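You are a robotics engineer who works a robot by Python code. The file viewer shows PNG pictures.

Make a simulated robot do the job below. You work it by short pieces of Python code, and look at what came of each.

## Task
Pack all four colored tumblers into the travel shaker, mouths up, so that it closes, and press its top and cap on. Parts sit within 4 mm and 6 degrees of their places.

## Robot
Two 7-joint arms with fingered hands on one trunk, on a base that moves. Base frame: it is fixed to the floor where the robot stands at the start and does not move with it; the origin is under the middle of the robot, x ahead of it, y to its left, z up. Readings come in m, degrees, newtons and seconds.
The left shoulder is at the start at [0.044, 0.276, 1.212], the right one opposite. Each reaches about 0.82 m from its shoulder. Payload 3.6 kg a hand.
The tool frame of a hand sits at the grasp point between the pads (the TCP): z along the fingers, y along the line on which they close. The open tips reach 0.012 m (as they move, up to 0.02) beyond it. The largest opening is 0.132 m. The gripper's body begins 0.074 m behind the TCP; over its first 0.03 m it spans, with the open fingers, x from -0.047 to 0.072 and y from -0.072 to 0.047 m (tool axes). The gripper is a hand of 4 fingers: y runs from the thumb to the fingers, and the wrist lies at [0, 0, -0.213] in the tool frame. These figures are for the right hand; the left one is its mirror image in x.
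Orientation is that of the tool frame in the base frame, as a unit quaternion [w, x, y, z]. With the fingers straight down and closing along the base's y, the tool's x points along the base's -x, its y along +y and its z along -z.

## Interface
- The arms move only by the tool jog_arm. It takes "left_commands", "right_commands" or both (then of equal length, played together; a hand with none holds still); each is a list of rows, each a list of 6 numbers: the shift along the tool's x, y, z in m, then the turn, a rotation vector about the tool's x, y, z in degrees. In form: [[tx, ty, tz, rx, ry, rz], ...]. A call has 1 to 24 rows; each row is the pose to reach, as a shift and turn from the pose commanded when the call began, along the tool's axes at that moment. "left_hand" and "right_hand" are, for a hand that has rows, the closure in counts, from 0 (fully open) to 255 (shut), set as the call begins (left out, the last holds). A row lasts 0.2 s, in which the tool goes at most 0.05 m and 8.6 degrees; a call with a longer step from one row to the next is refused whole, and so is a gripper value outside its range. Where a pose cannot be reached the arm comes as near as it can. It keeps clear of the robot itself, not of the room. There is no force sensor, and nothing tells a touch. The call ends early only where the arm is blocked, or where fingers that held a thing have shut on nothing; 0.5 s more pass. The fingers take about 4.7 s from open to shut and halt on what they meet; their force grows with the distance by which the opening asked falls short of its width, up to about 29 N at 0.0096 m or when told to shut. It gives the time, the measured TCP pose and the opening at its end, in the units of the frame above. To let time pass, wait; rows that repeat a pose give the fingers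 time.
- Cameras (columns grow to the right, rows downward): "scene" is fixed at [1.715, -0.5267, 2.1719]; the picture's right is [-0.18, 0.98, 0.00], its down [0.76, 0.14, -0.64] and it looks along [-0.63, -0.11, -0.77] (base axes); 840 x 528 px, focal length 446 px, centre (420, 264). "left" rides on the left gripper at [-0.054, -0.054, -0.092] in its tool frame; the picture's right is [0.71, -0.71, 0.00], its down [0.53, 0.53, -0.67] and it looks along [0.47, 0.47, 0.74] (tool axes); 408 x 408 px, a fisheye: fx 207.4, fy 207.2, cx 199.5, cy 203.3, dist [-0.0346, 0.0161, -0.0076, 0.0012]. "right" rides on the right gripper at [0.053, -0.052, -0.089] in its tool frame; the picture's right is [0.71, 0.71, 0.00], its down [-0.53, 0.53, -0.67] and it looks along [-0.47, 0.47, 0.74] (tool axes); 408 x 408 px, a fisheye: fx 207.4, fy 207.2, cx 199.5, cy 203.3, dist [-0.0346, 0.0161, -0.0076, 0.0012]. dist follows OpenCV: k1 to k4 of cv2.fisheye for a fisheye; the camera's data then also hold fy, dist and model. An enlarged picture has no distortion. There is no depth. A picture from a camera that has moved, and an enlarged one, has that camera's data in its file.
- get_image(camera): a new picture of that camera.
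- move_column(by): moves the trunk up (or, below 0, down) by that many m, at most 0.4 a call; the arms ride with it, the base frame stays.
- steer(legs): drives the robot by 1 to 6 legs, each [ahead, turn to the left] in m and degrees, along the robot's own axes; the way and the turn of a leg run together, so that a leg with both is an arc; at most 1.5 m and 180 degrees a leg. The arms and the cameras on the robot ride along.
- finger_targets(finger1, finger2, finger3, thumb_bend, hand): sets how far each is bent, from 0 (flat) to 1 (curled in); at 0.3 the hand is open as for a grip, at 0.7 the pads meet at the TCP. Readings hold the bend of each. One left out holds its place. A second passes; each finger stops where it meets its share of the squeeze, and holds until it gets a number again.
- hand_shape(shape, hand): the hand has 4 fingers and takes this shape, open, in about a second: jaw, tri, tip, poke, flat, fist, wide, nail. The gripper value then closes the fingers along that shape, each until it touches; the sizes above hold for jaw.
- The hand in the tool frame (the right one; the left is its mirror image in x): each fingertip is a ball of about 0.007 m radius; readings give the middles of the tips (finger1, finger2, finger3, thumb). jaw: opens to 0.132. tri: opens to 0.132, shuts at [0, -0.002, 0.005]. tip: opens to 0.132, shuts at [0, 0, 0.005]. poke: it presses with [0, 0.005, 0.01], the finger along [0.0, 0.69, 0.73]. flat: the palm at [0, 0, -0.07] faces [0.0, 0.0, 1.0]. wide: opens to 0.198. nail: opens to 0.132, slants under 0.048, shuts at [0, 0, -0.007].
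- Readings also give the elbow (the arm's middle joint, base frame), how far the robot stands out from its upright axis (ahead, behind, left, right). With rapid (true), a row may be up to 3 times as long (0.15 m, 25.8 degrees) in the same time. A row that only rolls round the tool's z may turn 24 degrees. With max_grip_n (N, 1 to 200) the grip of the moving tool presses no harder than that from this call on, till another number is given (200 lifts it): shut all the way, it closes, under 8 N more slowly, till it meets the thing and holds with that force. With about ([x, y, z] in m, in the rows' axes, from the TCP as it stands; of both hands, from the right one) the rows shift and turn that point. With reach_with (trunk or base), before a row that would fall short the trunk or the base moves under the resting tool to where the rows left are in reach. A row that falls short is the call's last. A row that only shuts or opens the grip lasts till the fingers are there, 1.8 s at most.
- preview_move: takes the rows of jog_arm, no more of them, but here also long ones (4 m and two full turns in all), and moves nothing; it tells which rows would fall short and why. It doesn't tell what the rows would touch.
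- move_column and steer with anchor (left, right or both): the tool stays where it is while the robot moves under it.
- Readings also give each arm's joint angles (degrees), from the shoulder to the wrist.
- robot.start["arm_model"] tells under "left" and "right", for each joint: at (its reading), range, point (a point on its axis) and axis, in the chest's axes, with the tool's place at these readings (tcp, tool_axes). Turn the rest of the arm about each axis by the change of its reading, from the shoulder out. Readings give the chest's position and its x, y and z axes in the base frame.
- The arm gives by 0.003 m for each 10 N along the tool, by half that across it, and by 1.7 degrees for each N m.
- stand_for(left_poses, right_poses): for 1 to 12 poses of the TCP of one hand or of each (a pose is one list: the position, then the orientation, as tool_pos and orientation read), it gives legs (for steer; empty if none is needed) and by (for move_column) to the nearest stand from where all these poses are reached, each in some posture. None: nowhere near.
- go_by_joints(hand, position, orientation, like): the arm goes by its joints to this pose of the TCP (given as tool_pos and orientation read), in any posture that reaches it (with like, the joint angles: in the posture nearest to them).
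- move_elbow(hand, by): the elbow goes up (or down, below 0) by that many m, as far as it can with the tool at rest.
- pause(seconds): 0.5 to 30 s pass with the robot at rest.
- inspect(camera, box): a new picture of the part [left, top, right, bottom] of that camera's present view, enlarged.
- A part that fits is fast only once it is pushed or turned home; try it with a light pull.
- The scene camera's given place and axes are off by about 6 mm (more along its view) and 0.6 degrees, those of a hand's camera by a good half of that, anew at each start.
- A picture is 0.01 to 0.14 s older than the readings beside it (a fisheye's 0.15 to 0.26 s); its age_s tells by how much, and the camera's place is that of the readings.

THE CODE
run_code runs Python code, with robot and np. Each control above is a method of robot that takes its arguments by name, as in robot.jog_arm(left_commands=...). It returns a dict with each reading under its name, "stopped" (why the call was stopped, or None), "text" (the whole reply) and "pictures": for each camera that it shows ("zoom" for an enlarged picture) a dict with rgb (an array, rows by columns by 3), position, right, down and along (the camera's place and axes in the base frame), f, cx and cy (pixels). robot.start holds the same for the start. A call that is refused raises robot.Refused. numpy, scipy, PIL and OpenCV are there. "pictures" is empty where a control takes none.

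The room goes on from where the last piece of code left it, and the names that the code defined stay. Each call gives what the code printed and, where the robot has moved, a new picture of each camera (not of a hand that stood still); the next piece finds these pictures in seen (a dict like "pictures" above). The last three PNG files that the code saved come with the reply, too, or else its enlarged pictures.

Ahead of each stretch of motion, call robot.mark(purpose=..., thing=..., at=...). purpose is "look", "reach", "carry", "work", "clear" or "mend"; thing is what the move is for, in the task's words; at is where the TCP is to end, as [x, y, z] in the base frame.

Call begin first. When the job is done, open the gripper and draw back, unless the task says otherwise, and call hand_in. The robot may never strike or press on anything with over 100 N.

Request:
begin()

```text
The code runs in /workdir/runs/start0.
time_s: 0.0
left_tool_pos: [0.4219, 0.185, 1.1761]
left_orientation: [0.0, 0.0, 1.0, 0.0]
left_opening: 0.1319
left_shape: jaw
left_bend: [0.3, 0.3, 0.3, 0.3]
left_fingertips: [[-0.0725, 0.0, 0.0052], [0.0011, 0.0732, 0.0046], [0.0728, -0.0005, 0.0052], [-0.0001, -0.0726, 0.0049]]
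left_joint angles: [95.0, 55.4, -57.4, 101.0, -71.8, 107.5, -19.6]
left_elbow: [0.3027, 0.4297, 1.2941]
right_tool_pos: [0.3947, -0.1417, 1.16]
right_orientation: [0.0, 0.0, 1.0, 0.0]
right_opening: 0.1317
right_shape: jaw
right_bend: [0.3, 0.3, 0.3, 0.3]
right_fingertips: [[0.0718, 0.0004, 0.0044], [0.0001, 0.0712, 0.0053], [-0.0719, 0.0001, 0.005], [-0.0003, -0.0727, 0.0048]]
right_joint angles: [106.4, 54.9, -73.1, 106.2, -65.1, 94.5, 165.5]
right_elbow: [0.2955, -0.4114, 1.3401]
trunk travel left (down, up): [-0.467, 0.209]
robot x, y, heading: [-0.0051, -0.0009, -0.1]
stands out: [0.502, 0.252, 0.499, 0.471]
chest position: [0.0042, 0.0001, 1.1908]
chest axes: [[0.9998, -0.0001, -0.0175], [0.0001, 1.0, 0.0], [0.0175, 0.0, 0.9998]]
at 0 s; pictures: scene, right, left
```

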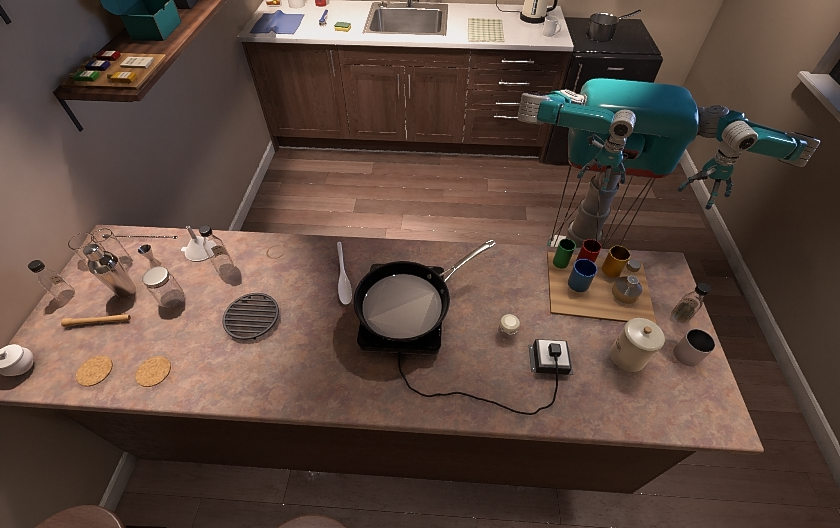

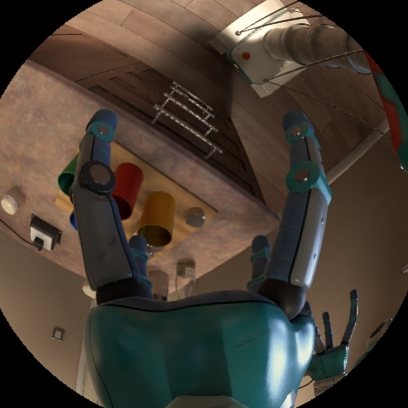

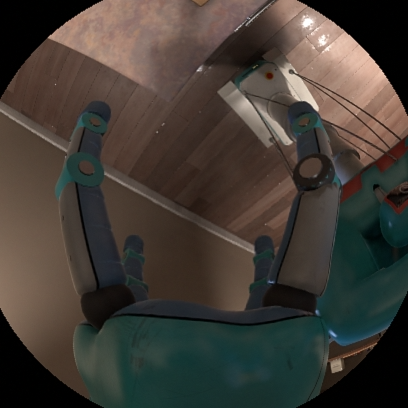

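```python
from PIL import Image
print(robot.start.keys())
for k,v in robot.start['pictures'].items():
    print(k,{a:(b if a!='rgb' else b.shape) for a,b in v.items()})
print(robot.start['arm_model'])
z1=robot.inspect(camera='scene',box=[535,220,675,330])
z2=robot.inspect(camera='scene',box=[595,270,735,385])
z3=robot.inspect(camera='right',box=[40,130,230,300])
print(z1['text'])
for z in (z1,z2,z3):
  for k,v in z['pictures'].items():
    print(k,{a:(b if a!='rgb' else b.shape) for a,b in v.items()})
```

```text
dict_keys(['stopped', 'text', 'time_s', 'left_tool_pos', 'left_orientation', 'left_opening', 'left_shape', 'left_bend', 'left_fingertips', 'left_joint angles', 'left_elbow', 'right_tool_pos', 'right_orientation', 'right_opening', 'right_shape', 'right_bend', 'right_fingertips', 'right_joint angles', 'right_elbow', 'trunk travel left (down, up)', 'robot x, y, heading', 'stands out', 'chest position', 'chest axes', 'pictures', 'arm_model'])
scene {'position': array([ 1.715 , -0.5267,  2.1719]), 'right': array([-0.1806,  0.9836,  0.    ]), 'down': array([ 0.7592,  0.1394, -0.6357]), 'along': array([-0.6252, -0.1148, -0.7719]), 'f': 445.5, 'cx': 420.0, 'cy': 264.0, 'age_s': 0.114, 'rgb': (528, 840, 3)}
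right {'position': array([ 0.3428, -0.1934,  1.2495]), 'right': array([-0.7068,  0.7074,  0.0022]), 'down': array([0.5274, 0.5248, 0.6682]), 'along': array([ 0.4715,  0.4734, -0.744 ]), 'f': 207.4, 'cx': 199.5, 'cy': 203.3, 'fy': 207.2, 'dist': array([-0.0346,  0.0161, -0.0076,  0.0012]), 'model': 'fisheye', 'age_s': 0.238, 'rgb': (408, 408, 3)}
left {'position': array([0.4769, 0.1311, 1.2667]), 'right': array([-7.062e-01, -7.080e-01,  6.000e-04]), 'down': array([-0.5269,  0.5261,  0.6676]), 'along': array([-0.4731,  0.4711, -0.7445]), 'f': 207.4, 'cx': 199.5, 'cy': 203.3, 'fy': 207.2, 'dist': array([-0.0346,  0.0161, -0.0076,  0.0012]), 'model': 'fisheye', 'age_s': 0.221, 'rgb': (408, 408, 3)}
{'left': {'at': [95.02, 55.39, -57.42, 100.96, -71.81, 107.52, -19.58], 'range': [[-66.0, 170.0], [-23.0, 147.0], [-147.0, 147.0], [2.0, 144.0], [-164.0, 164.0], [-115.0, 115.0], [-172.0, 172.0]], 'point': [[0.0189, 0.2146, 0.0015], [0.0389, 0.2761, 0.0224], [0.1121, 0.3295, 0.0457], [0.2968, 0.4307, 0.1107], [0.3508, 0.3597, 0.1481], [0.4123, 0.1838, 0.2082], [0.4133, 0.1838, 0.1532]], 'axis': [[0.0003, -0.9553, -0.2955], [-0.0884, -0.2944, 0.9516], [-0.7826, -0.5705, -0.2492], [0.4063, -0.1649, -0.8987], [-0.3142, 0.8984, -0.3069], [0.942, 0.3352, 0.017], [-0.0181, 0.0001, 0.9998]], 'slides': [False, False, False, False, False, False, False], 'tcp': [0.4162, 0.1838, -0.0047], 'tool_axes': [[-0.9998, -0.0002, -0.0181], [-0.0002, 1.0, -0.0001], [0.0181, -0.0001, -0.9998]]}, 'right': {'at': [106.35, 54.86, -73.12, 106.22, -65.12, 94.46, 165.49], 'range': [[-66.0, 170.0], [-23.0, 147.0], [-147.0, 147.0], [2.0, 144.0], [-164.0, 164.0], [-115.0, 115.0], [-172.0, 172.0]], 'point': [[0.0189, -0.2146, 0.0015], [0.0381, -0.275, 0.0261], [0.1092, -0.3235, 0.063], [0.289, -0.4117, 0.155], [0.337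, -0.3303, 0.1752], [0.3856, -0.1413, 0.1912], [0.3865, -0.1413, 0.1363]], 'axis': [[-0.0003, -0.9553, 0.2955], [0.2824, -0.2836, -0.9164], [0.7591, -0.518, 0.3942], [-0.4405, 0.037, 0.897], [0.2482, 0.9652, 0.082], [-0.968, 0.2503, -0.0168], [0.0173, 0.0, -0.9999]], 'slides': [False, False, False, False, False, False, False], 'tcp': [0.3893, -0.1413, -0.0216], 'tool_axes': [[-0.9999, -0.0002, -0.0173], [-0.0002, 1.0, 0.0], [0.0173, 0.0, -0.9999]]}}
4.80 times; it has an f, cx and cy of its own
zoom {'position': array([ 1.715 , -0.5267,  2.1719]), 'right': array([-0.1806,  0.9836,  0.    ]), 'down': array([ 0.7592,  0.1394, -0.6357]), 'along': array([-0.6252, -0.1148, -0.7719]), 'f': 2138.5, 'cx': -468.0, 'cy': 211.2, 'age_s': 0.114, 'rgb': (528, 840, 3)}
zoom {'position': array([ 1.715 , -0.5267,  2.1719]), 'right': array([-0.1806,  0.9836,  0.    ]), 'down': array([ 0.7592,  0.1394, -0.6357]), 'along': array([-0.6252, -0.1148, -0.7719]), 'f': 2045.5, 'cx': -704.9, 'cy': -27.5, 'age_s': 0.114, 'rgb': (528, 840, 3)}
zoom {'position': array([ 0.3428, -0.1934,  1.2495]), 'right': array([-0.7068,  0.7074,  0.0022]), 'down': array([0.5274, 0.5248, 0.6682]), 'along': array([ 0.4715,  0.4734, -0.744 ]), 'f': 318.0, 'cx': 356.4, 'cy': 173.3, 'age_s': 0.238, 'rgb': (408, 408, 3)}
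at 0 s; pictures: 002_zoom.png, 003_zoom.png, 004_zoom.png
```

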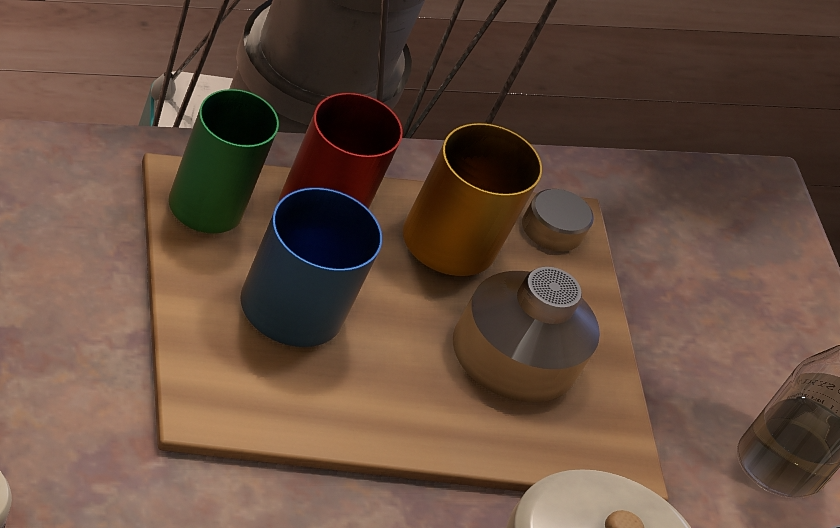

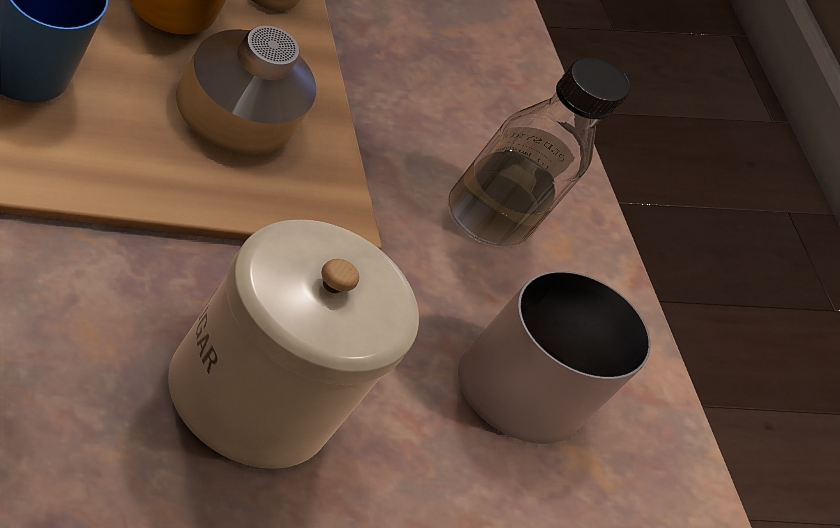

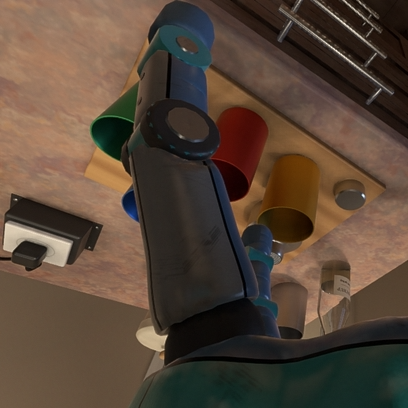

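```python
Z={}
Z['board']=z1['pictures']['zoom'];Z['body']=z2['pictures']['zoom'];Z['r0']=z3['pictures']['zoom']
def insp(cam,box,name):
    r=robot.inspect(camera=cam,box=box); Z[name]=r['pictures']['zoom']; print(name,r['text'],Z[name]['f'],Z[name]['cx'],Z[name]['cy']); return Z[name]
insp('scene',[20,210,260,360],'left_items')
insp('scene',[545,232,625,298],'t1')
insp('scene',[595,240,655,310],'t2')
```

```text
left_items 3.50 times; it has an f, cx and cy of its own 1559.3 1400.0 190.5
t1 8.00 times; it has an f, cx and cy of its own 3564.2 -900.0 256.0
t2 7.54 times; it has an f, cx and cy of its own 3360.5 -1126.3 181.0
at 0 s; pictures: 005_zoom.png, 006_zoom.png, 007_zoom.png
```

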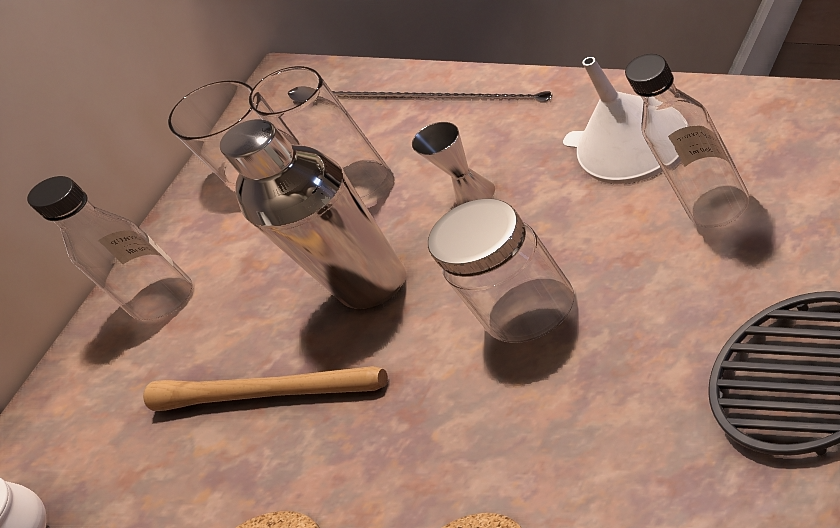

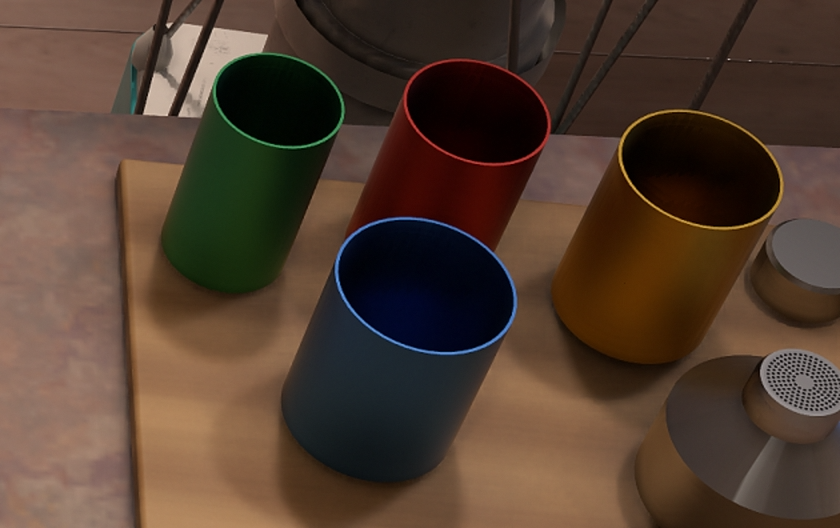

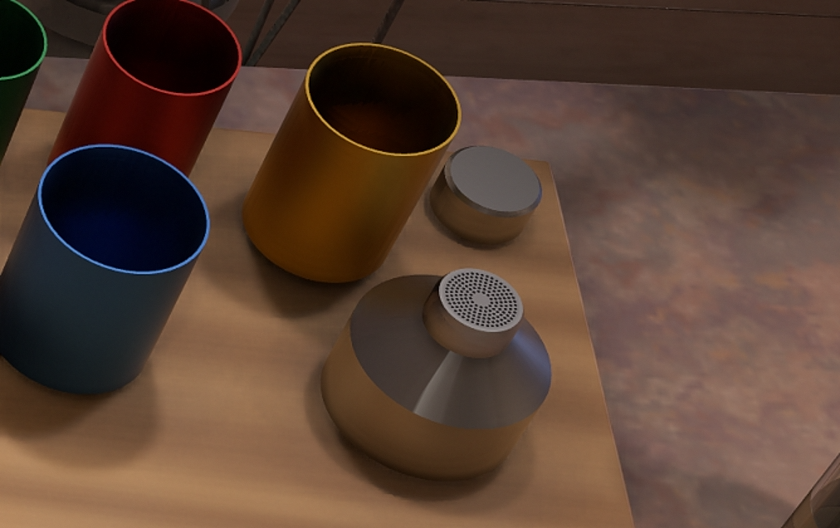

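```python
insp('scene',[665,320,725,372],'b1')
insp('right',[100,150,190,260],'r1')
insp('right',[160,190,225,310],'r2')
```

```text
b1 10.15 times; it has an f, cx and cy of its own 4523.8 -2372.3 -568.6
r1 3.29 times; it has an f, cx and cy of its own 682.1 404.1 197.2
r2 3.05 times; it has an f, cx and cy of its own 631.7 228.1 41.0
at 0 s; pictures: 008_zoom.png, 009_zoom.png, 010_zoom.png
```

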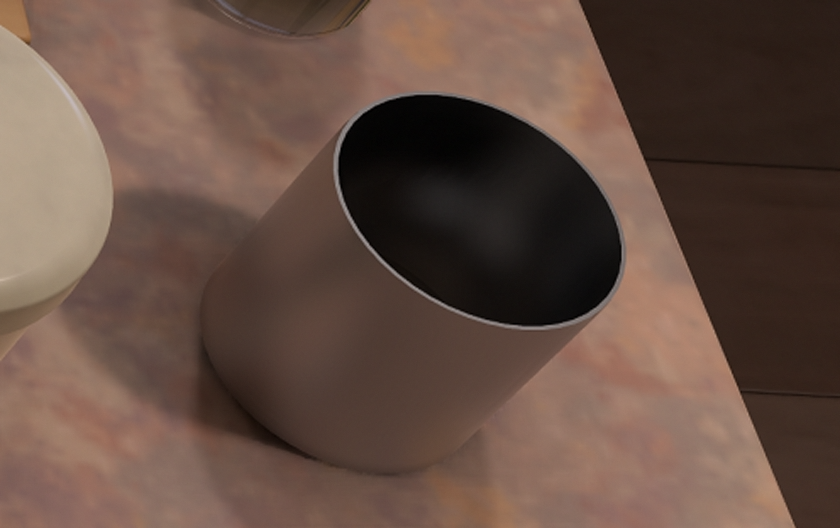

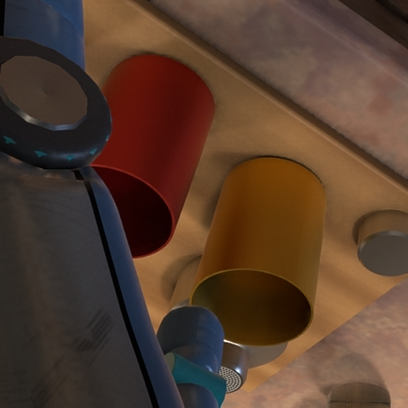

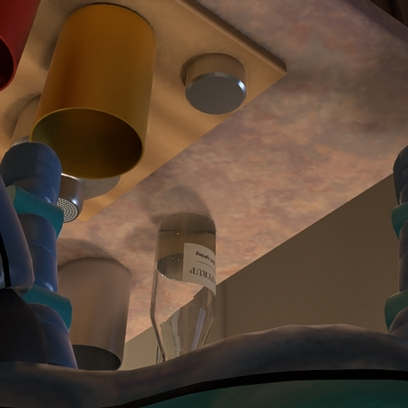

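```python
import cv2
from scipy.optimize import least_squares
from scipy.spatial.transform import Rotation as Rot
from scipy.ndimage import map_coordinates, gaussian_filter
def camR(c): return np.array([c['right'],c['down'],c['along']])
def proj(c,P):
    P=np.atleast_2d(P); q=(P-c['position'])@camR(c).T
    if c.get('model')=='fisheye':
        r=np.hypot(q[:,0],q[:,1]); th=np.arctan2(r,q[:,2]); k=c['dist']
        td=th*(1+k[0]*th**2+k[1]*th**4+k[2]*th**6+k[3]*th**8)
        return np.c_[c['f']*td*q[:,0]/r+c['cx'],c['fy']*td*q[:,1]/r+c['cy']]
    return np.c_[c['f']*q[:,0]/q[:,2]+c['cx'],c['f']*q[:,1]/q[:,2]+c['cy']]
def ray(c,uv):
    uv=np.atleast_2d(np.array(uv,float))
    if c.get('model')=='fisheye':
        x=(uv[:,0]-c['cx'])/c['f'];y=(uv[:,1]-c['cy'])/c['fy'];td=np.hypot(x,y);th=td.copy();k=c['dist']
        for i in range(20): th=td/(1+k[0]*th**2+k[1]*th**4+k[2]*th**6+k[3]*th**8)
        q=np.c_[np.sin(th)*x/td,np.sin(th)*y/td,np.cos(th)]
    else:
        q=np.c_[(uv[:,0]-c['cx'])/c['f'],(uv[:,1]-c['cy'])/c['f'],np.ones(len(uv))]
    d=q@camR(c); return d/np.linalg.norm(d,axis=1)[:,None]
def onz(c,uv,z):
    d=ray(c,uv); t=(z-c['position'][2])/d[:,2]; return c['position']+d*t[:,None]
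def tri(obs):
    A=np.zeros((3,3));b=np.zeros(3)
    for c,uv in obs:
        d=ray(c,uv)[0];M=np.eye(3)-np.outer(d,d);A+=M;b+=M@c['position']
    p=np.linalg.solve(A,b)
    return p,[float(np.linalg.norm(np.cross(p-c['position'],ray(c,uv)[0]))) for c,uv in obs]
np.set_printoptions(precision=4,suppress=True)
print('yellow rim',tri([(Z['t2'],(383,99)),(Z['r1'],(252,307))]))
print('cap top',tri([(Z['t2'],(494,178)),(Z['r2'],(216,95))]))
print('board corner',tri([(Z['t2'],(549,160)),(Z['r2'],(287,71))]))
print('board corner',tri([(Z['board'],(160,443)),(Z['r0'],(84,176))]))
print('body rim',tri([(Z['b1'],(480,210)),(Z['r2'],(82,361))]))
```

```text
yellow rim (array([ 0.6091, -0.0383,  1.0144]), [0.0062781891120161195, 0.006278189112016119])
cap top (array([0.5817, 0.0399, 0.9419]), [0.005926646496008332, 0.005926646496008326])
board corner (array([0.5443, 0.0776, 0.9183]), [0.006778296249121769, 0.006778296249121658])
board corner (array([ 0.8266, -0.2478,  0.919 ]), [0.002942268864992373, 0.002942268864992463])
body rim (array([0.908 , 0.1722, 0.9979]), [0.00550441660913069, 0.005504416609130826])
at 0 s; pictures: none, as the robot has not moved
```

```python
def circ(x,y,z,r,n=120,a0=0,a1=2*np.pi):
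    a=np.linspace(a0,a1,n,endpoint=False); return np.c_[x+r*np.cos(a),y+r*np.sin(a),np.full(n,z)]
def fitcirc(P):
    A=np.c_[2*P[:,0],2*P[:,1],np.ones(len(P))];b=P[:,0]**2+P[:,1]**2
    s=np.linalg.lstsq(A,b,rcond=None)[0]
    f=lambda p:np.hypot(P[:,0]-p[0],P[:,1]-p[1])-p[2]
    r=least_squares(f,[s[0],s[1],np.sqrt(s[2]+s[0]**2+s[1]**2)],loss='soft_l1',f_scale=0.0002)
    return r.x,np.median(np.abs(f(r.x)))
def ridge(c,P3,w=8,mode='ridge',sig=1.0,closed=True):
    im=gaussian_filter(c['rgb'].astype(float).sum(2),sig)
    uv=proj(c,P3)
    t=(np.roll(uv,-1,0)-np.roll(uv,1,0)) if closed else np.gradient(uv,axis=0)
    t/=np.linalg.norm(t,axis=1)[:,None]; n=np.c_[t[:,1],-t[:,0]]
    if np.mean(np.sum(n*(uv-uv.mean(0)),1))<0:n=-n
    s=np.arange(-w,w+.01,.25); out=[]
    for p,nn in zip(uv,n):
        q=p+s[:,None]*nn
        v=map_coordinates(im,[q[:,1],q[:,0]],order=1,mode='nearest')
        if mode=='ridge':
            k=12; vv=np.r_[np.full(k,v[0]),v,np.full(k,v[-1])]; sc=v-np.maximum(vv[:-2*k],vv[2*k:])
        else: sc=np.abs(np.gradient(v))
        out.append(q[np.argmax(sc)])
    return np.array(out)
def overlay(c,curves,name,pts=None,sc=1):
    im=cv2.resize(np.ascontiguousarray(c['rgb']),None,fx=sc,fy=sc,interpolation=cv2.INTER_CUBIC)
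    for P in curves:
        for u,v in (proj(c,P)+.5)*sc-.5:
            if np.isfinite(u) and abs(u)<1e4 and abs(v)<1e4: cv2.circle(im,(int(round(u)),int(round(v))),1,(0,255,255),-1)
    if pts is not None:
        for u,v in (np.array(pts)+.5)*sc-.5: cv2.circle(im,(int(round(u)),int(round(v))),1,(255,0,255),-1)
    Image.fromarray(im).save(name)
rim0={'green':('t1',[(213,88),(265,53),(344,110),(291,148),(235,128)]),
'red':('t1',[(404,100),(460,60),(550,122),(494,164)]),
'yellow':('t1',[(620,153),(683,110),(782,185),(721,228)]),
'blue':('t1',[(335,268),(406,218),(516,298),(446,353)]),
'body':('b1',[(336,160),(430,93),(624,255),(530,328)])}
base0={'green':('t1',[(162,245),(180,276),(205,289),(232,294),(262,288),(282,270)]),
'yellow':('t1',[(553,297),(570,333),(610,357),(650,364),(680,357),(700,338)]),
'blue':('t1',[(282,410),(300,448),(340,474),(385,481),(420,474),(443,456)]),
'body':('b1',[(202,320),(215,372),(260,425),(320,462),(385,474),(435,464)])}
RIM={}
for k,(cn,p) in rim0.items():
    c=Z[cn]; z=1.012
    q,_=fitcirc(onz(c,p,z))
    for it in range(2):
        uv=ridge(c,circ(q[0],q[1],z,q[2]),w=7); q,e=fitcirc(onz(c,uv,z))
    RIM[k]=(cn,uv)
    print(k,q,e)
    if k in base0:
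        zb=0.918 if k!='body' else 0.903
        qb,e=fitcirc(onz(c,base0[k][1],zb)); 
        f=lambda p:np.r_[ (np.linalg.norm(onz(c,uv,p[2])[:,:2]-p[:2],axis=1)-p[3]), np.linalg.norm(onz(c,base0[k][1],zb)[:,:2]-p[:2],axis=1)-p[4]]
        r=least_squares(f,[q[0],q[1],z,q[2],q[2]])
        print('   base',qb,e,'joint',r.x)
overlay(Z['t1'],[],'o1.png',np.vstack([RIM[k][1] for k in ['green','red','yellow','blue']]))
```

```text
green [ 0.5949 -0.2089  0.028 ] 0.0003037361338099377
   base [ 0.6017 -0.2099  0.0276] 0.00020124259180309516 joint [ 0.6008 -0.211   1.0185  0.0281  0.0282]
red [ 0.5865 -0.1234  0.0307] 7.350196774963402e-05
yellow [ 0.6031 -0.0307  0.0336] 6.753399254522466e-05
   base [ 0.6042 -0.031   0.0328] 9.909154917388946e-05 joint [ 0.6042 -0.0312  1.0131  0.0336  0.0328]
blue [ 0.6904 -0.1504  0.0365] 5.659555490255749e-05
   base [ 0.6886 -0.1501  0.036 ] 0.00037243899969587393 joint [ 0.6886 -0.1498  1.0099  0.0366  0.036 ]
body [0.913  0.1705 0.0398] 0.0003048577129216752
   base [0.9026 0.1802 0.0393] 0.00015077634497562276 joint [0.9022 0.18   0.9967 0.0405 0.0394]
at 0 s; pictures: o1.png
```

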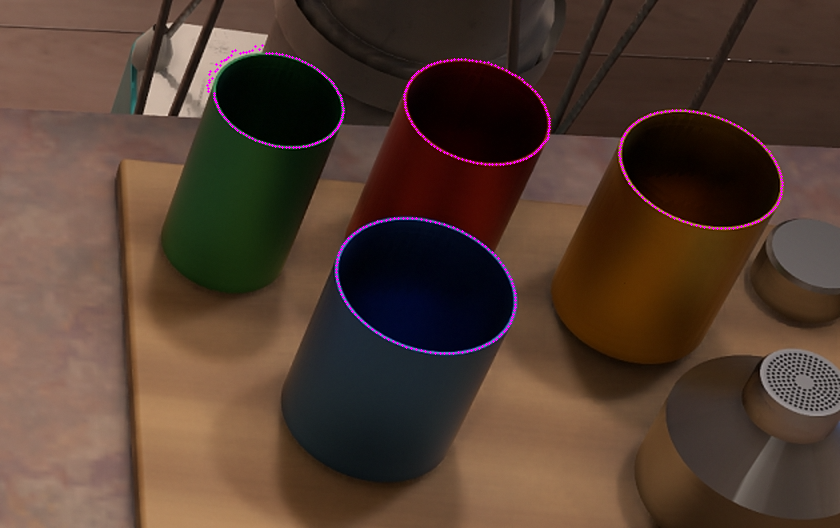

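```python
S0=robot.start['pictures']['scene']
print('counter corners',onz(S0,[(684,252),(763,450),(97,225),(400,237)],0.903))
print('wall base',onz(S0,[(690,165),(760,290),(839,420)],0.0))
print('cabinet base far',onz(S0,[(632,493),(135,457)],0.0))
L0=robot.start['pictures']['left'];R0=robot.start['pictures']['right']
print('counter corner left cam',onz(L0,[(163,104),(272,3),(48,35)],0.903))
q=[0,0,1,0]
for kw in [dict(left_poses=[[0.902,0.18,1.0]+q,[0.902,0.18,1.12]+q]),dict(right_poses=[[0.902,0.18,1.0]+q,[0.902,0.18,1.12]+q]),
  dict(right_poses=[[0.6,-0.21,1.01]+q,[0.6,-0.21,1.13]+q,[0.6,-0.03,1.13]+q,[0.69,-0.15,1.0]+q,[0.69,-0.15,1.12]+q]),
  dict(left_poses=[[0.6,-0.21,1.01]+q,[0.6,-0.21,1.13]+q,[0.6,-0.03,1.13]+q,[0.69,-0.15,1.0]+q,[0.902,0.18,1.0]+q,[0.902,0.18,1.12]+q])]:
    r=robot.stand_for(**kw); print(r['text'] if r else r)
insp('scene',[500,60,830,270],'robot')
insp('left',[190,20,408,220],'l0')
insp('right',[130,0,380,200],'rb')
```

```text
counter corners [[ 0.4496  0.2539  0.903 ]
 [ 1.1679  0.3304  0.903 ]
 [ 0.7216 -2.0151  0.903 ]
 [ 0.5677 -0.8163  0.903 ]]
wall base [[-1.3962  1.0243  0.    ]
 [-0.2145  1.2022  0.    ]
 [ 0.5593  1.3495  0.    ]]
cabinet base far [[ 1.0806  0.3133  0.    ]
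 [ 1.3401 -1.9445  0.    ]]
counter corner left cam [[ 0.4585  0.2402  0.903 ]
 [ 0.4728 -0.0318  0.903 ]
 [ 0.7499  0.262   0.903 ]]
legs: [[0.0, 26.6], [0.1677, 0.0], [0.0, -86.6]]
by: 0.0
legs: [[0.0, 50.2], [0.5858, 0.0], [0.0, -35.2]]
by: 0.0
legs: [[0.15, 0.0], [0.0, 15.0]]
by: 0.0
legs: [[0.0, 26.6], [0.1677, 0.0], [0.0, -86.6]]
by: 0.0
robot 2.51 times; it has an f, cx and cy of its own 1120.2 -196.0 512.9
l0 0.86 times; it has an f, cx and cy of its own 179.0 24.0 383.7
rb 0.72 times; it has an f, cx and cy of its own 149.4 87.3 320.3
at 0 s; pictures: scene, 015_zoom.png, 016_zoom.png, 017_zoom.png
```

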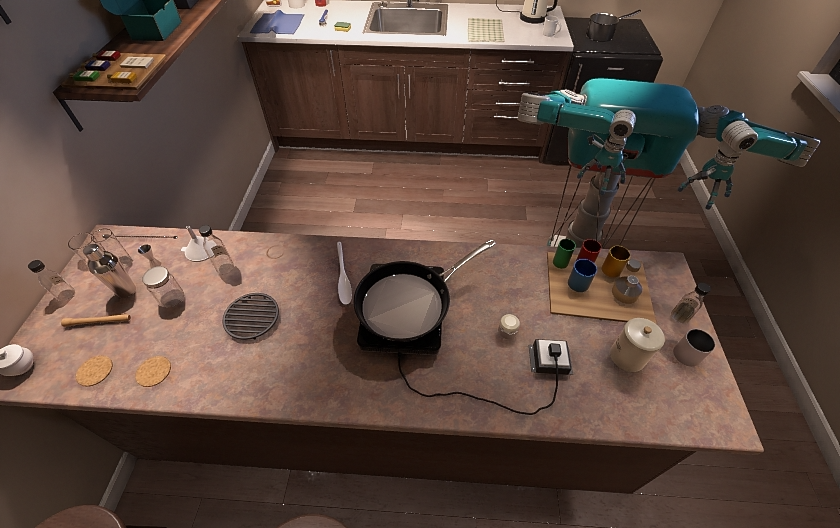

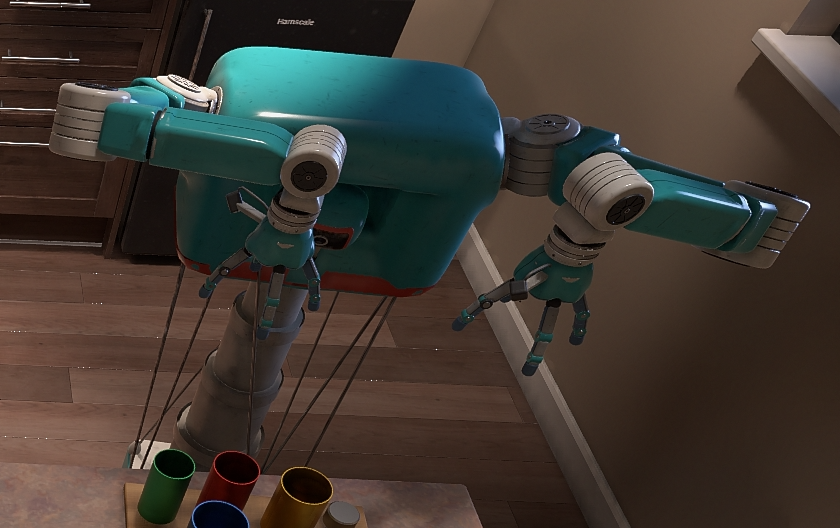

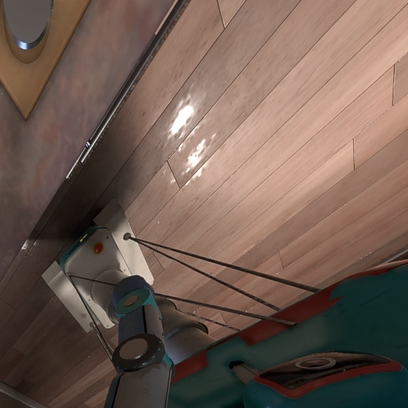

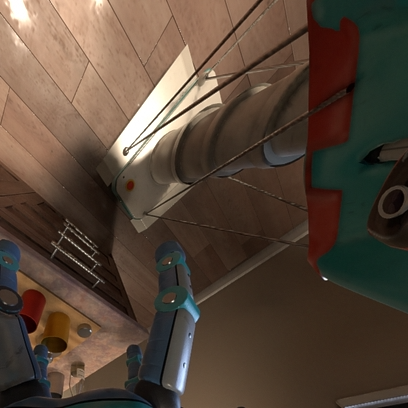

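```python
insp('left',[205,35,335,160],'l1')
insp('right',[195,0,320,115],'rb1')
insp('right',[130,60,300,240],'rb2')
```

```text
l1 1.61 times; it has an f, cx and cy of its own 334.8 6.5 479.0
rb1 0.90 times; it has an f, cx and cy of its own 187.2 6.3 401.3
rb2 1.71 times; it has an f, cx and cy of its own 354.8 162.1 338.1
at 0 s; pictures: 019_zoom.png, 020_zoom.png, 021_zoom.png
```

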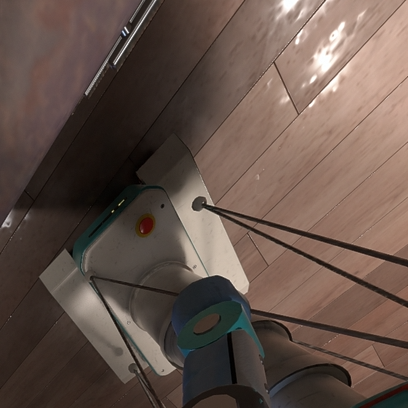

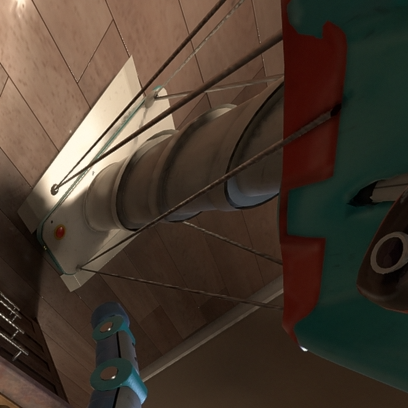

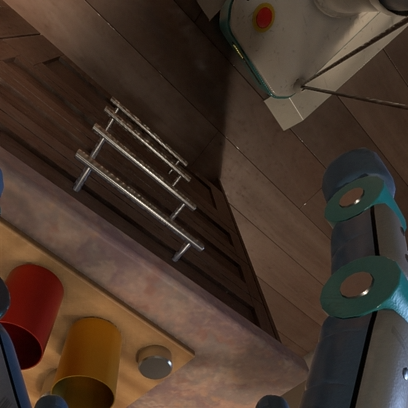

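```python
print('front-left',tri([(Z['l1'],(39,277)),(Z['rb2'],(284,130))]))
print('front-right',tri([(Z['l1'],(176,133)),(Z['rb1'],(18,211))]))
print('estop',tri([(Z['l1'],(145,225)),(Z['rb2'],(264,17))]))
for z in (0.15,0.2,0.25):
    print(z,onz(Z['l1'],[(39,277),(176,133),(250,285),(124,383)],z)[:,:2].tolist(), onz(Z['rb1'],[(132,55)],z))
print('handle end',tri([(Z['l1'],(86,95)),(Z['rb2'],(203,248))]))
print('toe',onz(Z['rb2'],[(22,0),(220,180)],0.0), 'counter edge',onz(Z['rb2'],[(0,147),(308,360)],0.903))
c=Z['t2']
def jfit(c,rings,zb):
    # rings: first one is the base at zb
    n=len(rings)
    def f(p):
        o=[np.linalg.norm(onz(c,rings[0],zb)[:,:2]-p[:2],axis=1)-p[2]]
        for i in range(1,n): o.append(np.linalg.norm(onz(c,rings[i],p[1+2*i])[:,:2]-p[:2],axis=1)-p[2+2*i])
        return np.concatenate(o)
    q,_=fitcirc(onz(c,rings[0],zb))
    r=least_squares(f,list(q)+[zb+.03,q[2]]*(n-1)); return r.x,np.abs(r.fun).max()
print('top',jfit(c,[[(322,385),(338,428),(380,463),(440,479),(485,473),(512,453)],[(350,332),(368,380),(415,414),(470,428),(520,419),(551,375),(420,275),(375,289)],[(424,313),(435,340),(472,358),(500,351)],[(439,293),(472,269),(523,308),(490,332),(455,321)]],0.918))
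print('cap',jfit(c,[[(430,200),(445,230),(487,245),(515,238)],[(444,176),(460,204),(502,217),(530,210),(542,190),(483,146)]],0.918))
c=Z['body']
print('bottle',jfit(c,[[(449,200),(462,230),(500,246),(530,238)],[(567,77),(592,58),(630,84),(606,101)]],0.903))
print('jar',jfit(c,[[(169,380),(190,430),(240,463),(280,468),(315,455)],[(236,270),(300,220),(419,315),(360,372),(280,340)],[(321,272),(338,258),(359,277),(342,292)]],0.903))
```

```text
front-left (array([0.2585, 0.2138, 0.1244]), [0.004713999454692696, 0.004713999454692769])
front-right (array([ 0.2567, -0.2047,  0.1522]), [0.0023389625545152484, 0.0023389625545151417])
estop (array([ 0.1885, -0.0458,  0.2706]), [0.002837922856752269, 0.0028379228567522487])
0.15 [[0.25910514757443676, 0.21379133578915388], [0.2541226450760341, -0.2045341611237404], [-0.19594794652994818, -0.2131976236078313], [-0.2031840617318118, 0.21675188954081326]] [[-0.2011 -0.2059  0.15  ]]
0.2 [[0.2688568647959628, 0.21008884918625453], [0.26409745276493735, -0.18950621444496635], [-0.1658213258381802, -0.19778177227766963], [-0.1727334455532583, 0.21291684478659037]] [[-0.1763 -0.2053  0.2   ]]
0.25 [[0.27860858201748895, 0.2063863625833552], [0.2740722604538407, -0.17447826776619219], [-0.13569470514641202, -0.18236592094750792], [-0.14228282937470493, 0.20908180003236754]] [[-0.1516 -0.2047  0.25  ]]
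handle end (array([0.4708, 0.0298, 0.7715]), [0.006490266398588187, 0.0064902663985884])
toe [[ 0.5671 -0.4702  0.    ]
 [ 0.4882  0.2325  0.    ]] counter edge [[ 0.5028 -0.2349  0.903 ]
 [ 0.4482  0.1999  0.903 ]]
top (array([0.7002, 0.0076, 0.0436, 0.9566, 0.0431, 0.8666, 0.0947, 0.994 ,
       0.0178]), np.float64(0.007273626367313768))
cap (array([0.5787, 0.046 , 0.0213, 0.9397, 0.0223]), np.float64(0.0012838746185247184))
bottle (array([0.7527, 0.1872, 0.0297, 1.0656, 0.0192]), np.float64(0.0016642090723297635))
jar (array([ 0.94  , -0.0033,  0.0534,  1.0417,  0.0548,  1.0626,  0.012 ]), np.float64(0.0018632002099047695))
at 0 s; pictures: none, as the robot has not moved
```

```python
AM=robot.start['arm_model']['left']
def fk(qd):
    R=np.eye(3);t=np.zeros(3);pts=[]
    for i in range(7):
        p=np.array(AM['point'][i]);a=np.array(AM['axis'][i]);a/=np.linalg.norm(a)
        pts.append(R@p+t)
        Ri=Rot.from_rotvec(a*np.radians(qd[i]-AM['at'][i])).as_matrix()
        t=t+R@(p-Ri@p);R=R@Ri
    return R@np.array(AM['tcp'])+t,R@np.array(AM['tool_axes']).T,pts
RD=np.diag([-1.,1,-1])
def Rz(d): return Rot.from_euler('z',d,degrees=True).as_matrix()
rng=np.array(AM['range'])
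def ik(p,R,q0):
    def f(q):
        a,b,_=fk(q); return np.r_[(a-p)*1000,Rot.from_matrix(b@R.T).as_rotvec()*200,(q-q0)*0.01]
    r=least_squares(f,np.clip(q0,rng[:,0]+3.1,rng[:,1]-3.1),bounds=(rng[:,0]+3,rng[:,1]-3)); return r.x,np.linalg.norm(r.fun[:6])
W=[('g',[.6,-.21,1.06]),('g',[.6,-.21,1.01]),('g',[.6,-.21,1.13]),('r',[.59,-.125,1.13]),('r',[.59,-.125,1.01]),('y',[.604,-.03,1.13]),('y',[.604,-.03,1.01]),('b',[.69,-.15,1.12]),('b',[.69,-.15,1.0]),('B',[.905,.18,1.12]),('B',[.905,.18,1.0]),('t',[.7,.01,1.05]),('t',[.7,.01,.95]),('B',[.905,.18,1.1]),('c',[.58,.045,1.1]),('c',[.58,.045,.93]),('B',[.905,.18,1.1])]
for bx,by,h,col,yaw in [(0.095,0,-65,0,-55),(0.095,0,-65,0.1,-55),(0.095,0,-58,0.1,-55)]:
    print(bx,by,h,col,yaw)
    CR=Rz(h)@np.array(robot.start['chest axes']).T; cp=np.array([bx,by,1.1908+col])+Rz(h)@np.array([0.006,0,0])
    q=np.array(AM['at'])
    for n,p in W:
        q,e=ik(CR.T@(np.array(p)-cp),CR.T@Rz(yaw)@RD,q)
        print(' ',n,p,q.round(0),round(e,1),(CR@fk(q)[2][3]+cp).round(2))
```

```text
0.095 0 -65 0 -55
  g [0.6, -0.21, 1.06] [ 74.  86. -62. 114. -79.  91. -34.] 0.0 [0.67 0.07 1.26]
  g [0.6, -0.21, 1.01] [ 69.  84. -65. 115. -84.  85. -34.] 0.0 [0.68 0.07 1.24]
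  g [0.6, -0.21, 1.13] [ 81.  86. -59. 110. -73. 100. -35.] 0.0 [0.67 0.06 1.28]
  r [0.59, -0.125, 1.13] [ 79. 103. -58. 125. -66.  95. -37.] 0.0 [0.65 0.15 1.3 ]
  r [0.59, -0.125, 1.01] [ 66. 101. -67. 131. -81.  78. -35.] 0.0 [0.66 0.15 1.28]
  y [0.604, -0.03, 1.13] [ 77. 126. -61. 133. -61.  90. -53.] 0.0 [0.59 0.26 1.33]
  y [0.604, -0.03, 1.01] [ 65. 123. -76. 140. -79.  68. -49.] 0.0 [0.61 0.24 1.32]
  b [0.69, -0.15, 1.12] [ 81. 100. -68. 104. -72.  95. -55.] 0.0 [0.66 0.14 1.3 ]
  b [0.69, -0.15, 1.0] [ 70.  98. -75. 109. -80.  77. -54.] 0.0 [0.67 0.13 1.27]
  B [0.905, 0.18, 1.12] [  71.  119.  -87.   53.  -65.   92. -130.] 0.0 [0.62 0.23 1.31]
  B [0.905, 0.18, 1.0] [  62.  115. -104.   60.  -49.   70. -132.] 0.0 [0.63 0.22 1.3 ]
  t [0.7, 0.01, 1.05] [ 67. 129. -78. 121. -70.  74. -74.] 0.0 [0.58 0.27 1.33]
  t [0.7, 0.01, 0.95] [ 60. 122. -89. 122. -80.  57. -70.] 0.0 [0.61 0.24 1.32]
  B [0.905, 0.18, 1.1] [  67.  119.  -88.   55.  -62.   88. -130.] 0.0 [0.62 0.23 1.31]
  c [0.58, 0.045, 1.1] [ 76. 144. -70. 141. -60.  84. -66.] 10.9 [0.52 0.32 1.34]
  c [0.58, 0.045, 0.93] [-19. 144. -37. 141. -70.  15. -63.] 15.3 [0.58 0.11 1.42]
  B [0.905, 0.18, 1.1] [   5.  123.  -53.   53.  -35.   79. -138.] 0.0 [0.62 0.2  1.34]
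0.095 0 -65 0.1 -55
  g [0.6, -0.21, 1.06] [ 64.  82. -68. 115. -89.  79. -33.] 0.0 [0.68 0.06 1.33]
  g [0.6, -0.21, 1.01] [ 60.  79. -71. 113. -95.  75. -33.] 0.0 [0.68 0.06 1.3 ]
  g [0.6, -0.21, 1.13] [ 71.  85. -64. 115. -82.  87. -34.] 0.0 [0.68 0.07 1.35]
  r [0.59, -0.125, 1.13] [ 67. 102. -65. 131. -78.  81. -35.] 0.0 [0.66 0.15 1.38]
  r [0.59, -0.125, 1.01] [ 55.  94. -73. 129. -97.  67. -30.] 0.0 [0.67 0.13 1.34]
  y [0.604, -0.03, 1.13] [ 64. 124. -70. 139. -75.  71. -50.] 0.0 [0.6  0.25 1.43]
  y [0.604, -0.03, 1.01] [ 51. 112. -82. 137. -98.  55. -39.] 0.0 [0.64 0.2  1.39]
  b [0.69, -0.15, 1.12] [ 69.  98. -71. 109. -79.  81. -54.] 0.0 [0.67 0.14 1.37]
  b [0.69, -0.15, 1.0] [ 58.  91. -77. 106. -89.  65. -52.] 0.0 [0.68 0.11 1.33]
  B [0.905, 0.18, 1.12] [  57.  116.  -97.   60.  -50.   73. -132.] 0.0 [0.63 0.22 1.4 ]
  B [0.905, 0.18, 1.0] [  44.  105. -104.   58.  -34.   55. -139.] 0.0 [0.65 0.19 1.36]
  t [0.7, 0.01, 1.05] [ 51. 122. -82. 122. -79.  55. -70.] 0.0 [0.61 0.23 1.42]
  t [0.7, 0.01, 0.95] [ 44. 109. -88. 116. -91.  42. -62.] 0.0 [0.65 0.2  1.38]
  B [0.905, 0.18, 1.1] [  51.  115.  -95.   61.  -47.   69. -133.] 0.0 [0.63 0.22 1.4 ]
  c [0.58, 0.045, 1.1] [ 20. 144. -55. 141. -58.  42. -77.] 24.0 [0.53 0.21 1.53]
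  c [0.58, 0.045, 0.93] [   7.  110.  -62.  138. -124.   40.  -26.] 0.0 [0.64 0.21 1.37]
  B [0.905, 0.18, 1.1] [  25.  115.  -74.   60.  -41.   67. -135.] 0.0 [0.63 0.21 1.4 ]
0.095 0 -58 0.1 -55
  g [0.6, -0.21, 1.06] [ 68.  70. -68. 107. -91.  84. -36.] 0.0 [0.67 0.07 1.3 ]
  g [0.6, -0.21, 1.01] [ 64.  67. -70. 105. -96.  79. -36.] 0.0 [0.66 0.07 1.28]
  g [0.6, -0.21, 1.13] [ 74.  72. -64. 107. -84.  91. -36.] 0.0 [0.66 0.07 1.33]
  r [0.59, -0.125, 1.13] [ 70.  88. -63. 124. -81.  86. -35.] 0.0 [0.66 0.16 1.36]
  r [0.59, -0.125, 1.01] [ 58.  82. -70. 122. -97.  74. -33.] 0.0 [0.67 0.14 1.3 ]
  y [0.604, -0.03, 1.13] [ 64. 110. -64. 134. -77.  77. -47.] 0.0 [0.62 0.25 1.4 ]
  y [0.604, -0.03, 1.01] [ 51. 100. -74. 132. -97.  63. -40.] 0.0 [0.64 0.22 1.35]
  b [0.69, -0.15, 1.12] [ 70.  85. -67. 101. -82.  86. -54.] 0.0 [0.66 0.14 1.35]
  b [0.69, -0.15, 1.0] [ 60.  79. -72.  99. -92.  73. -54.] 0.0 [0.67 0.13 1.3 ]
  B [0.905, 0.18, 1.12] [  51.  106.  -76.   57.  -61.   79. -126.] 0.0 [0.63 0.25 1.38]
  B [0.905, 0.18, 1.0] [  39.   97.  -79.   54.  -54.   63. -129.] 0.0 [0.64 0.23 1.33]
  t [0.7, 0.01, 1.05] [ 47. 110. -68. 117. -81.  63. -67.] 0.0 [0.62 0.26 1.39]
  t [0.7, 0.01, 0.95] [ 40.  99. -74. 112. -93.  53. -62.] 0.0 [0.64 0.23 1.34]
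  B [0.905, 0.18, 1.1] [  42.  105.  -69.   57.  -61.   76. -126.] 0.0 [0.63 0.25 1.37]
  c [0.58, 0.045, 1.1] [  3. 144. -31. 141. -59.  37. -69.] 6.5 [0.52 0.21 1.54]
  c [0.58, 0.045, 0.93] [   1.   98.  -41.  134. -116.   56.  -37.] 0.0 [0.62 0.27 1.32]
  B [0.905, 0.18, 1.1] [   6.  100.  -20.   55.  -74.   84. -123.] 0.0 [0.63 0.26 1.34]
at 0 s; pictures: none, as the robot has not moved
```

```python
for bx,by,h,col,yaw in [(0.105,0,-51,0,-55)]:
    print(bx,by,h,col,yaw)
    CR=Rz(h)@np.array(robot.start['chest axes']).T; cp=np.array([bx,by,1.1908+col])+Rz(h)@np.array([0.006,0,0])
    q=np.array(AM['at']); print(CR@fk(q)[0]+cp, CR@fk(q)[2][1]+cp)
    for n,p in W:
        q,e=ik(CR.T@(np.array(p)-cp),CR.T@Rz(yaw)@RD,q)
        print(' ',n,p,q.round(0),round(e,1),(CR@fk(q)[2][3]+cp).round(2))
# positions by right hand camera
for k,(cn,p,z) in {'yellow':('r1',[(191,298),(245,268),(312,312),(265,346)],1.013),'red':('r1',[(100,166),(150,183),(174,222),(140,257)],1.016),'green':('r0',[(90,130),(110,115),(135,122),(105,153)],1.018)}.items():
    print(k,fitcirc(onz(Z[cn],p,z)))
print('body',fitcirc(onz(Z['r2'],[(60,268),(95,257),(120,263),(131,277)],0.903)), onz(Z['r2'],[(82,361)],0.997))
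```

```text
0.105 0 -51 0 -55
[ 0.5134 -0.2124  1.1788] [0.3481 0.1385 1.2125]
  g [0.6, -0.21, 1.06] [ 81.  61. -63.  99. -84.  97. -38.] 0.0 [0.65 0.07 1.24]
  g [0.6, -0.21, 1.01] [ 76.  60. -65. 100. -89.  92. -38.] 0.0 [0.66 0.07 1.21]
  g [0.6, -0.21, 1.13] [ 88.  61. -60.  95. -79. 104. -39.] 0.0 [0.65 0.07 1.27]
  r [0.59, -0.125, 1.13] [ 84.  76. -57. 113. -73. 102. -36.] 0.0 [0.65 0.15 1.28]
  r [0.59, -0.125, 1.01] [ 71.  74. -63. 118. -86.  89. -35.] 0.0 [0.66 0.16 1.23]
  y [0.604, -0.03, 1.13] [ 78.  96. -54. 124. -67.  98. -45.] 0.0 [0.63 0.25 1.29]
  y [0.604, -0.03, 1.01] [ 64.  94. -62. 130. -83.  82. -43.] 0.0 [0.64 0.26 1.26]
  b [0.69, -0.15, 1.12] [ 84.  72. -62.  90. -80. 102. -56.] 0.0 [0.66 0.13 1.27]
  b [0.69, -0.15, 1.0] [ 72.  71. -66.  95. -87.  88. -55.] 0.0 [0.66 0.14 1.22]
  B [0.905, 0.18, 1.12] [  71.   96.  -65.   48.  -82.  101. -124.] 0.0 [0.63 0.26 1.28]
  B [0.905, 0.18, 1.0] [  54.   96.  -69.   56.  -72.   82. -121.] 0.0 [0.63 0.27 1.25]
  t [0.7, 0.01, 1.05] [ 64. 102. -61. 113. -76.  85. -66.] 0.0 [0.62 0.29 1.28]
  t [0.7, 0.01, 0.95] [ 55.  97. -67. 114. -86.  72. -64.] 0.0 [0.63 0.28 1.25]
  B [0.905, 0.18, 1.1] [  66.   96.  -63.   50.  -80.   98. -123.] 0.0 [0.63 0.26 1.27]
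  c [0.58, 0.045, 1.1] [ 70. 115. -55. 138. -64.  86. -52.] 0.0 [0.57 0.33 1.32]
  c [0.58, 0.045, 0.93] [ 50. 104. -70. 141. -97.  65. -42.] 0.0 [0.61 0.3  1.27]
  B [0.905, 0.18, 1.1] [  65.   96.  -61.   50.  -81.   98. -123.] 0.0 [0.63 0.26 1.27]
yellow (array([ 0.6098, -0.0435,  0.0331]), np.float64(0.0003515615894010733))
red (array([ 0.5963, -0.1353,  0.0299]), np.float64(0.00017315608114841508))
green (array([ 0.6089, -0.2195,  0.0279]), np.float64(5.903388470159844e-05))
body (array([0.9116, 0.1686, 0.0393]), np.float64(0.00016656594467552577)) [[0.9038 0.1646 0.997 ]]
at 0 s; pictures: none, as the robot has not moved
```

```python
robot.mark(purpose='reach',thing='green tumbler',at=[0.517,-0.205,1.176])
r=robot.steer(legs=[[0.108,0],[0,-50]])
print(r['text'])
last=r
```

```text
time_s: 3.7
left_tool_pos: [0.5496, -0.1803, 1.1758]
left_orientation: [0.0, 0.422, 0.907, -0.001]
left_opening: 0.1319
left_shape: jaw
left_bend: [0.3, 0.3, 0.3, 0.3]
left_fingertips: [[-0.0725, 0.0, 0.0052], [0.0011, 0.0732, 0.0046], [0.0728, -0.0005, 0.0052], [-0.0001, -0.0726, 0.0049]]
left_joint angles: [95.1, 55.2, -57.4, 100.8, -71.8, 107.5, -19.5]
left_elbow: [0.6622, 0.0706, 1.2961]
right_tool_pos: [0.2824, -0.3694, 1.1592]
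right_orientation: [0.0, 0.422, 0.907, 0.0]
right_opening: 0.1317
right_shape: jaw
right_bend: [0.3, 0.3, 0.3, 0.3]
right_fingertips: [[0.0718, 0.0004, 0.0044], [0.0001, 0.0712, 0.0053], [-0.0719, 0.0001, 0.005], [-0.0003, -0.0727, 0.0048]]
right_joint angles: [106.3, 55.1, -73.1, 106.3, -65.1, 94.5, 165.4]
right_elbow: [0.0123, -0.4673, 1.3415]
trunk travel left (down, up): [-0.467, 0.209]
robot x, y, heading: [0.1379, 0.0239, -50.0]
stands out: [0.502, 0.261, 0.498, 0.472]
chest position: [0.1393, 0.0207, 1.1901]
chest axes: [[0.6446, -0.7643, -0.0172], [0.7644, 0.6447, 0.0002], [0.0109, -0.0133, 0.9999]]
at 4 s; pictures: scene, right, left
```

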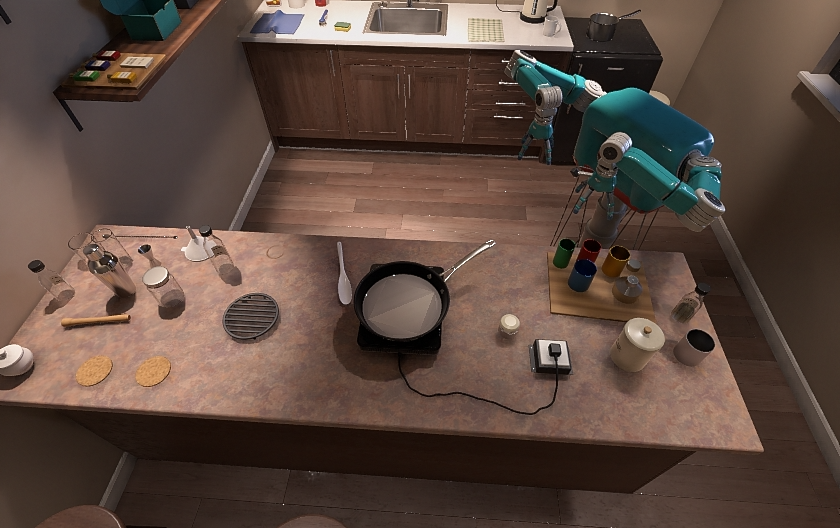

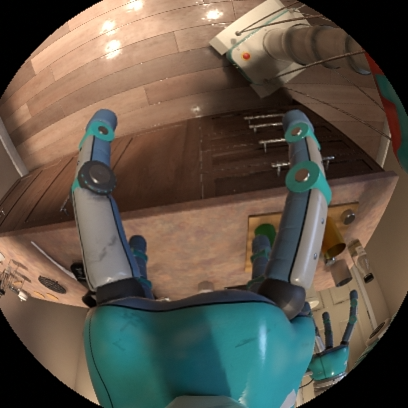

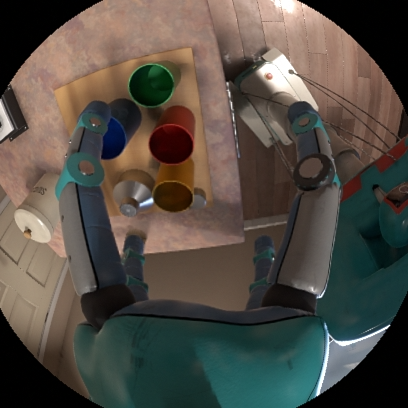

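```python
print(last['stopped'])
V={}
V['A']=dict(r=last,full=seen['left'])
insp('left',[122,55,187,115],'A_g')
insp('left',[140,100,215,220],'A_ry')
insp('left',[85,90,165,225],'A_bt')
print({a:b for a,b in Z['A_g'].items() if a!='rgb'})
print({a:b for a,b in seen['left'].items() if a!='rgb'})
```

```text
None
A_g 3.96 times; it has an f, cx and cy of its own 820.3 434.5 782.9
A_ry 3.02 times; it has an f, cx and cy of its own 625.4 280.4 355.7
A_bt 2.37 times; it has an f, cx and cy of its own 491.9 421.8 349.3
{'position': array([ 0.5431, -0.2554,  1.268 ]), 'right': array([-0.9966,  0.0824,  0.0005]), 'down': array([0.0616, 0.741 , 0.6688]), 'along': array([ 0.0547,  0.6665, -0.7435]), 'f': 820.3, 'cx': 434.5, 'cy': 782.9, 'age_s': 0.22}
{'position': array([ 0.5431, -0.2554,  1.268 ]), 'right': array([-0.9966,  0.0824,  0.0005]), 'down': array([0.0616, 0.741 , 0.6688]), 'along': array([ 0.0547,  0.6665, -0.7435]), 'f': 207.4, 'cx': 199.5, 'cy': 203.3, 'fy': 207.2, 'dist': array([-0.0346,  0.0161, -0.0076,  0.0012]), 'model': 'fisheye', 'age_s': 0.22}
at 4 s; pictures: 024_zoom.png, 025_zoom.png, 026_zoom.png
```

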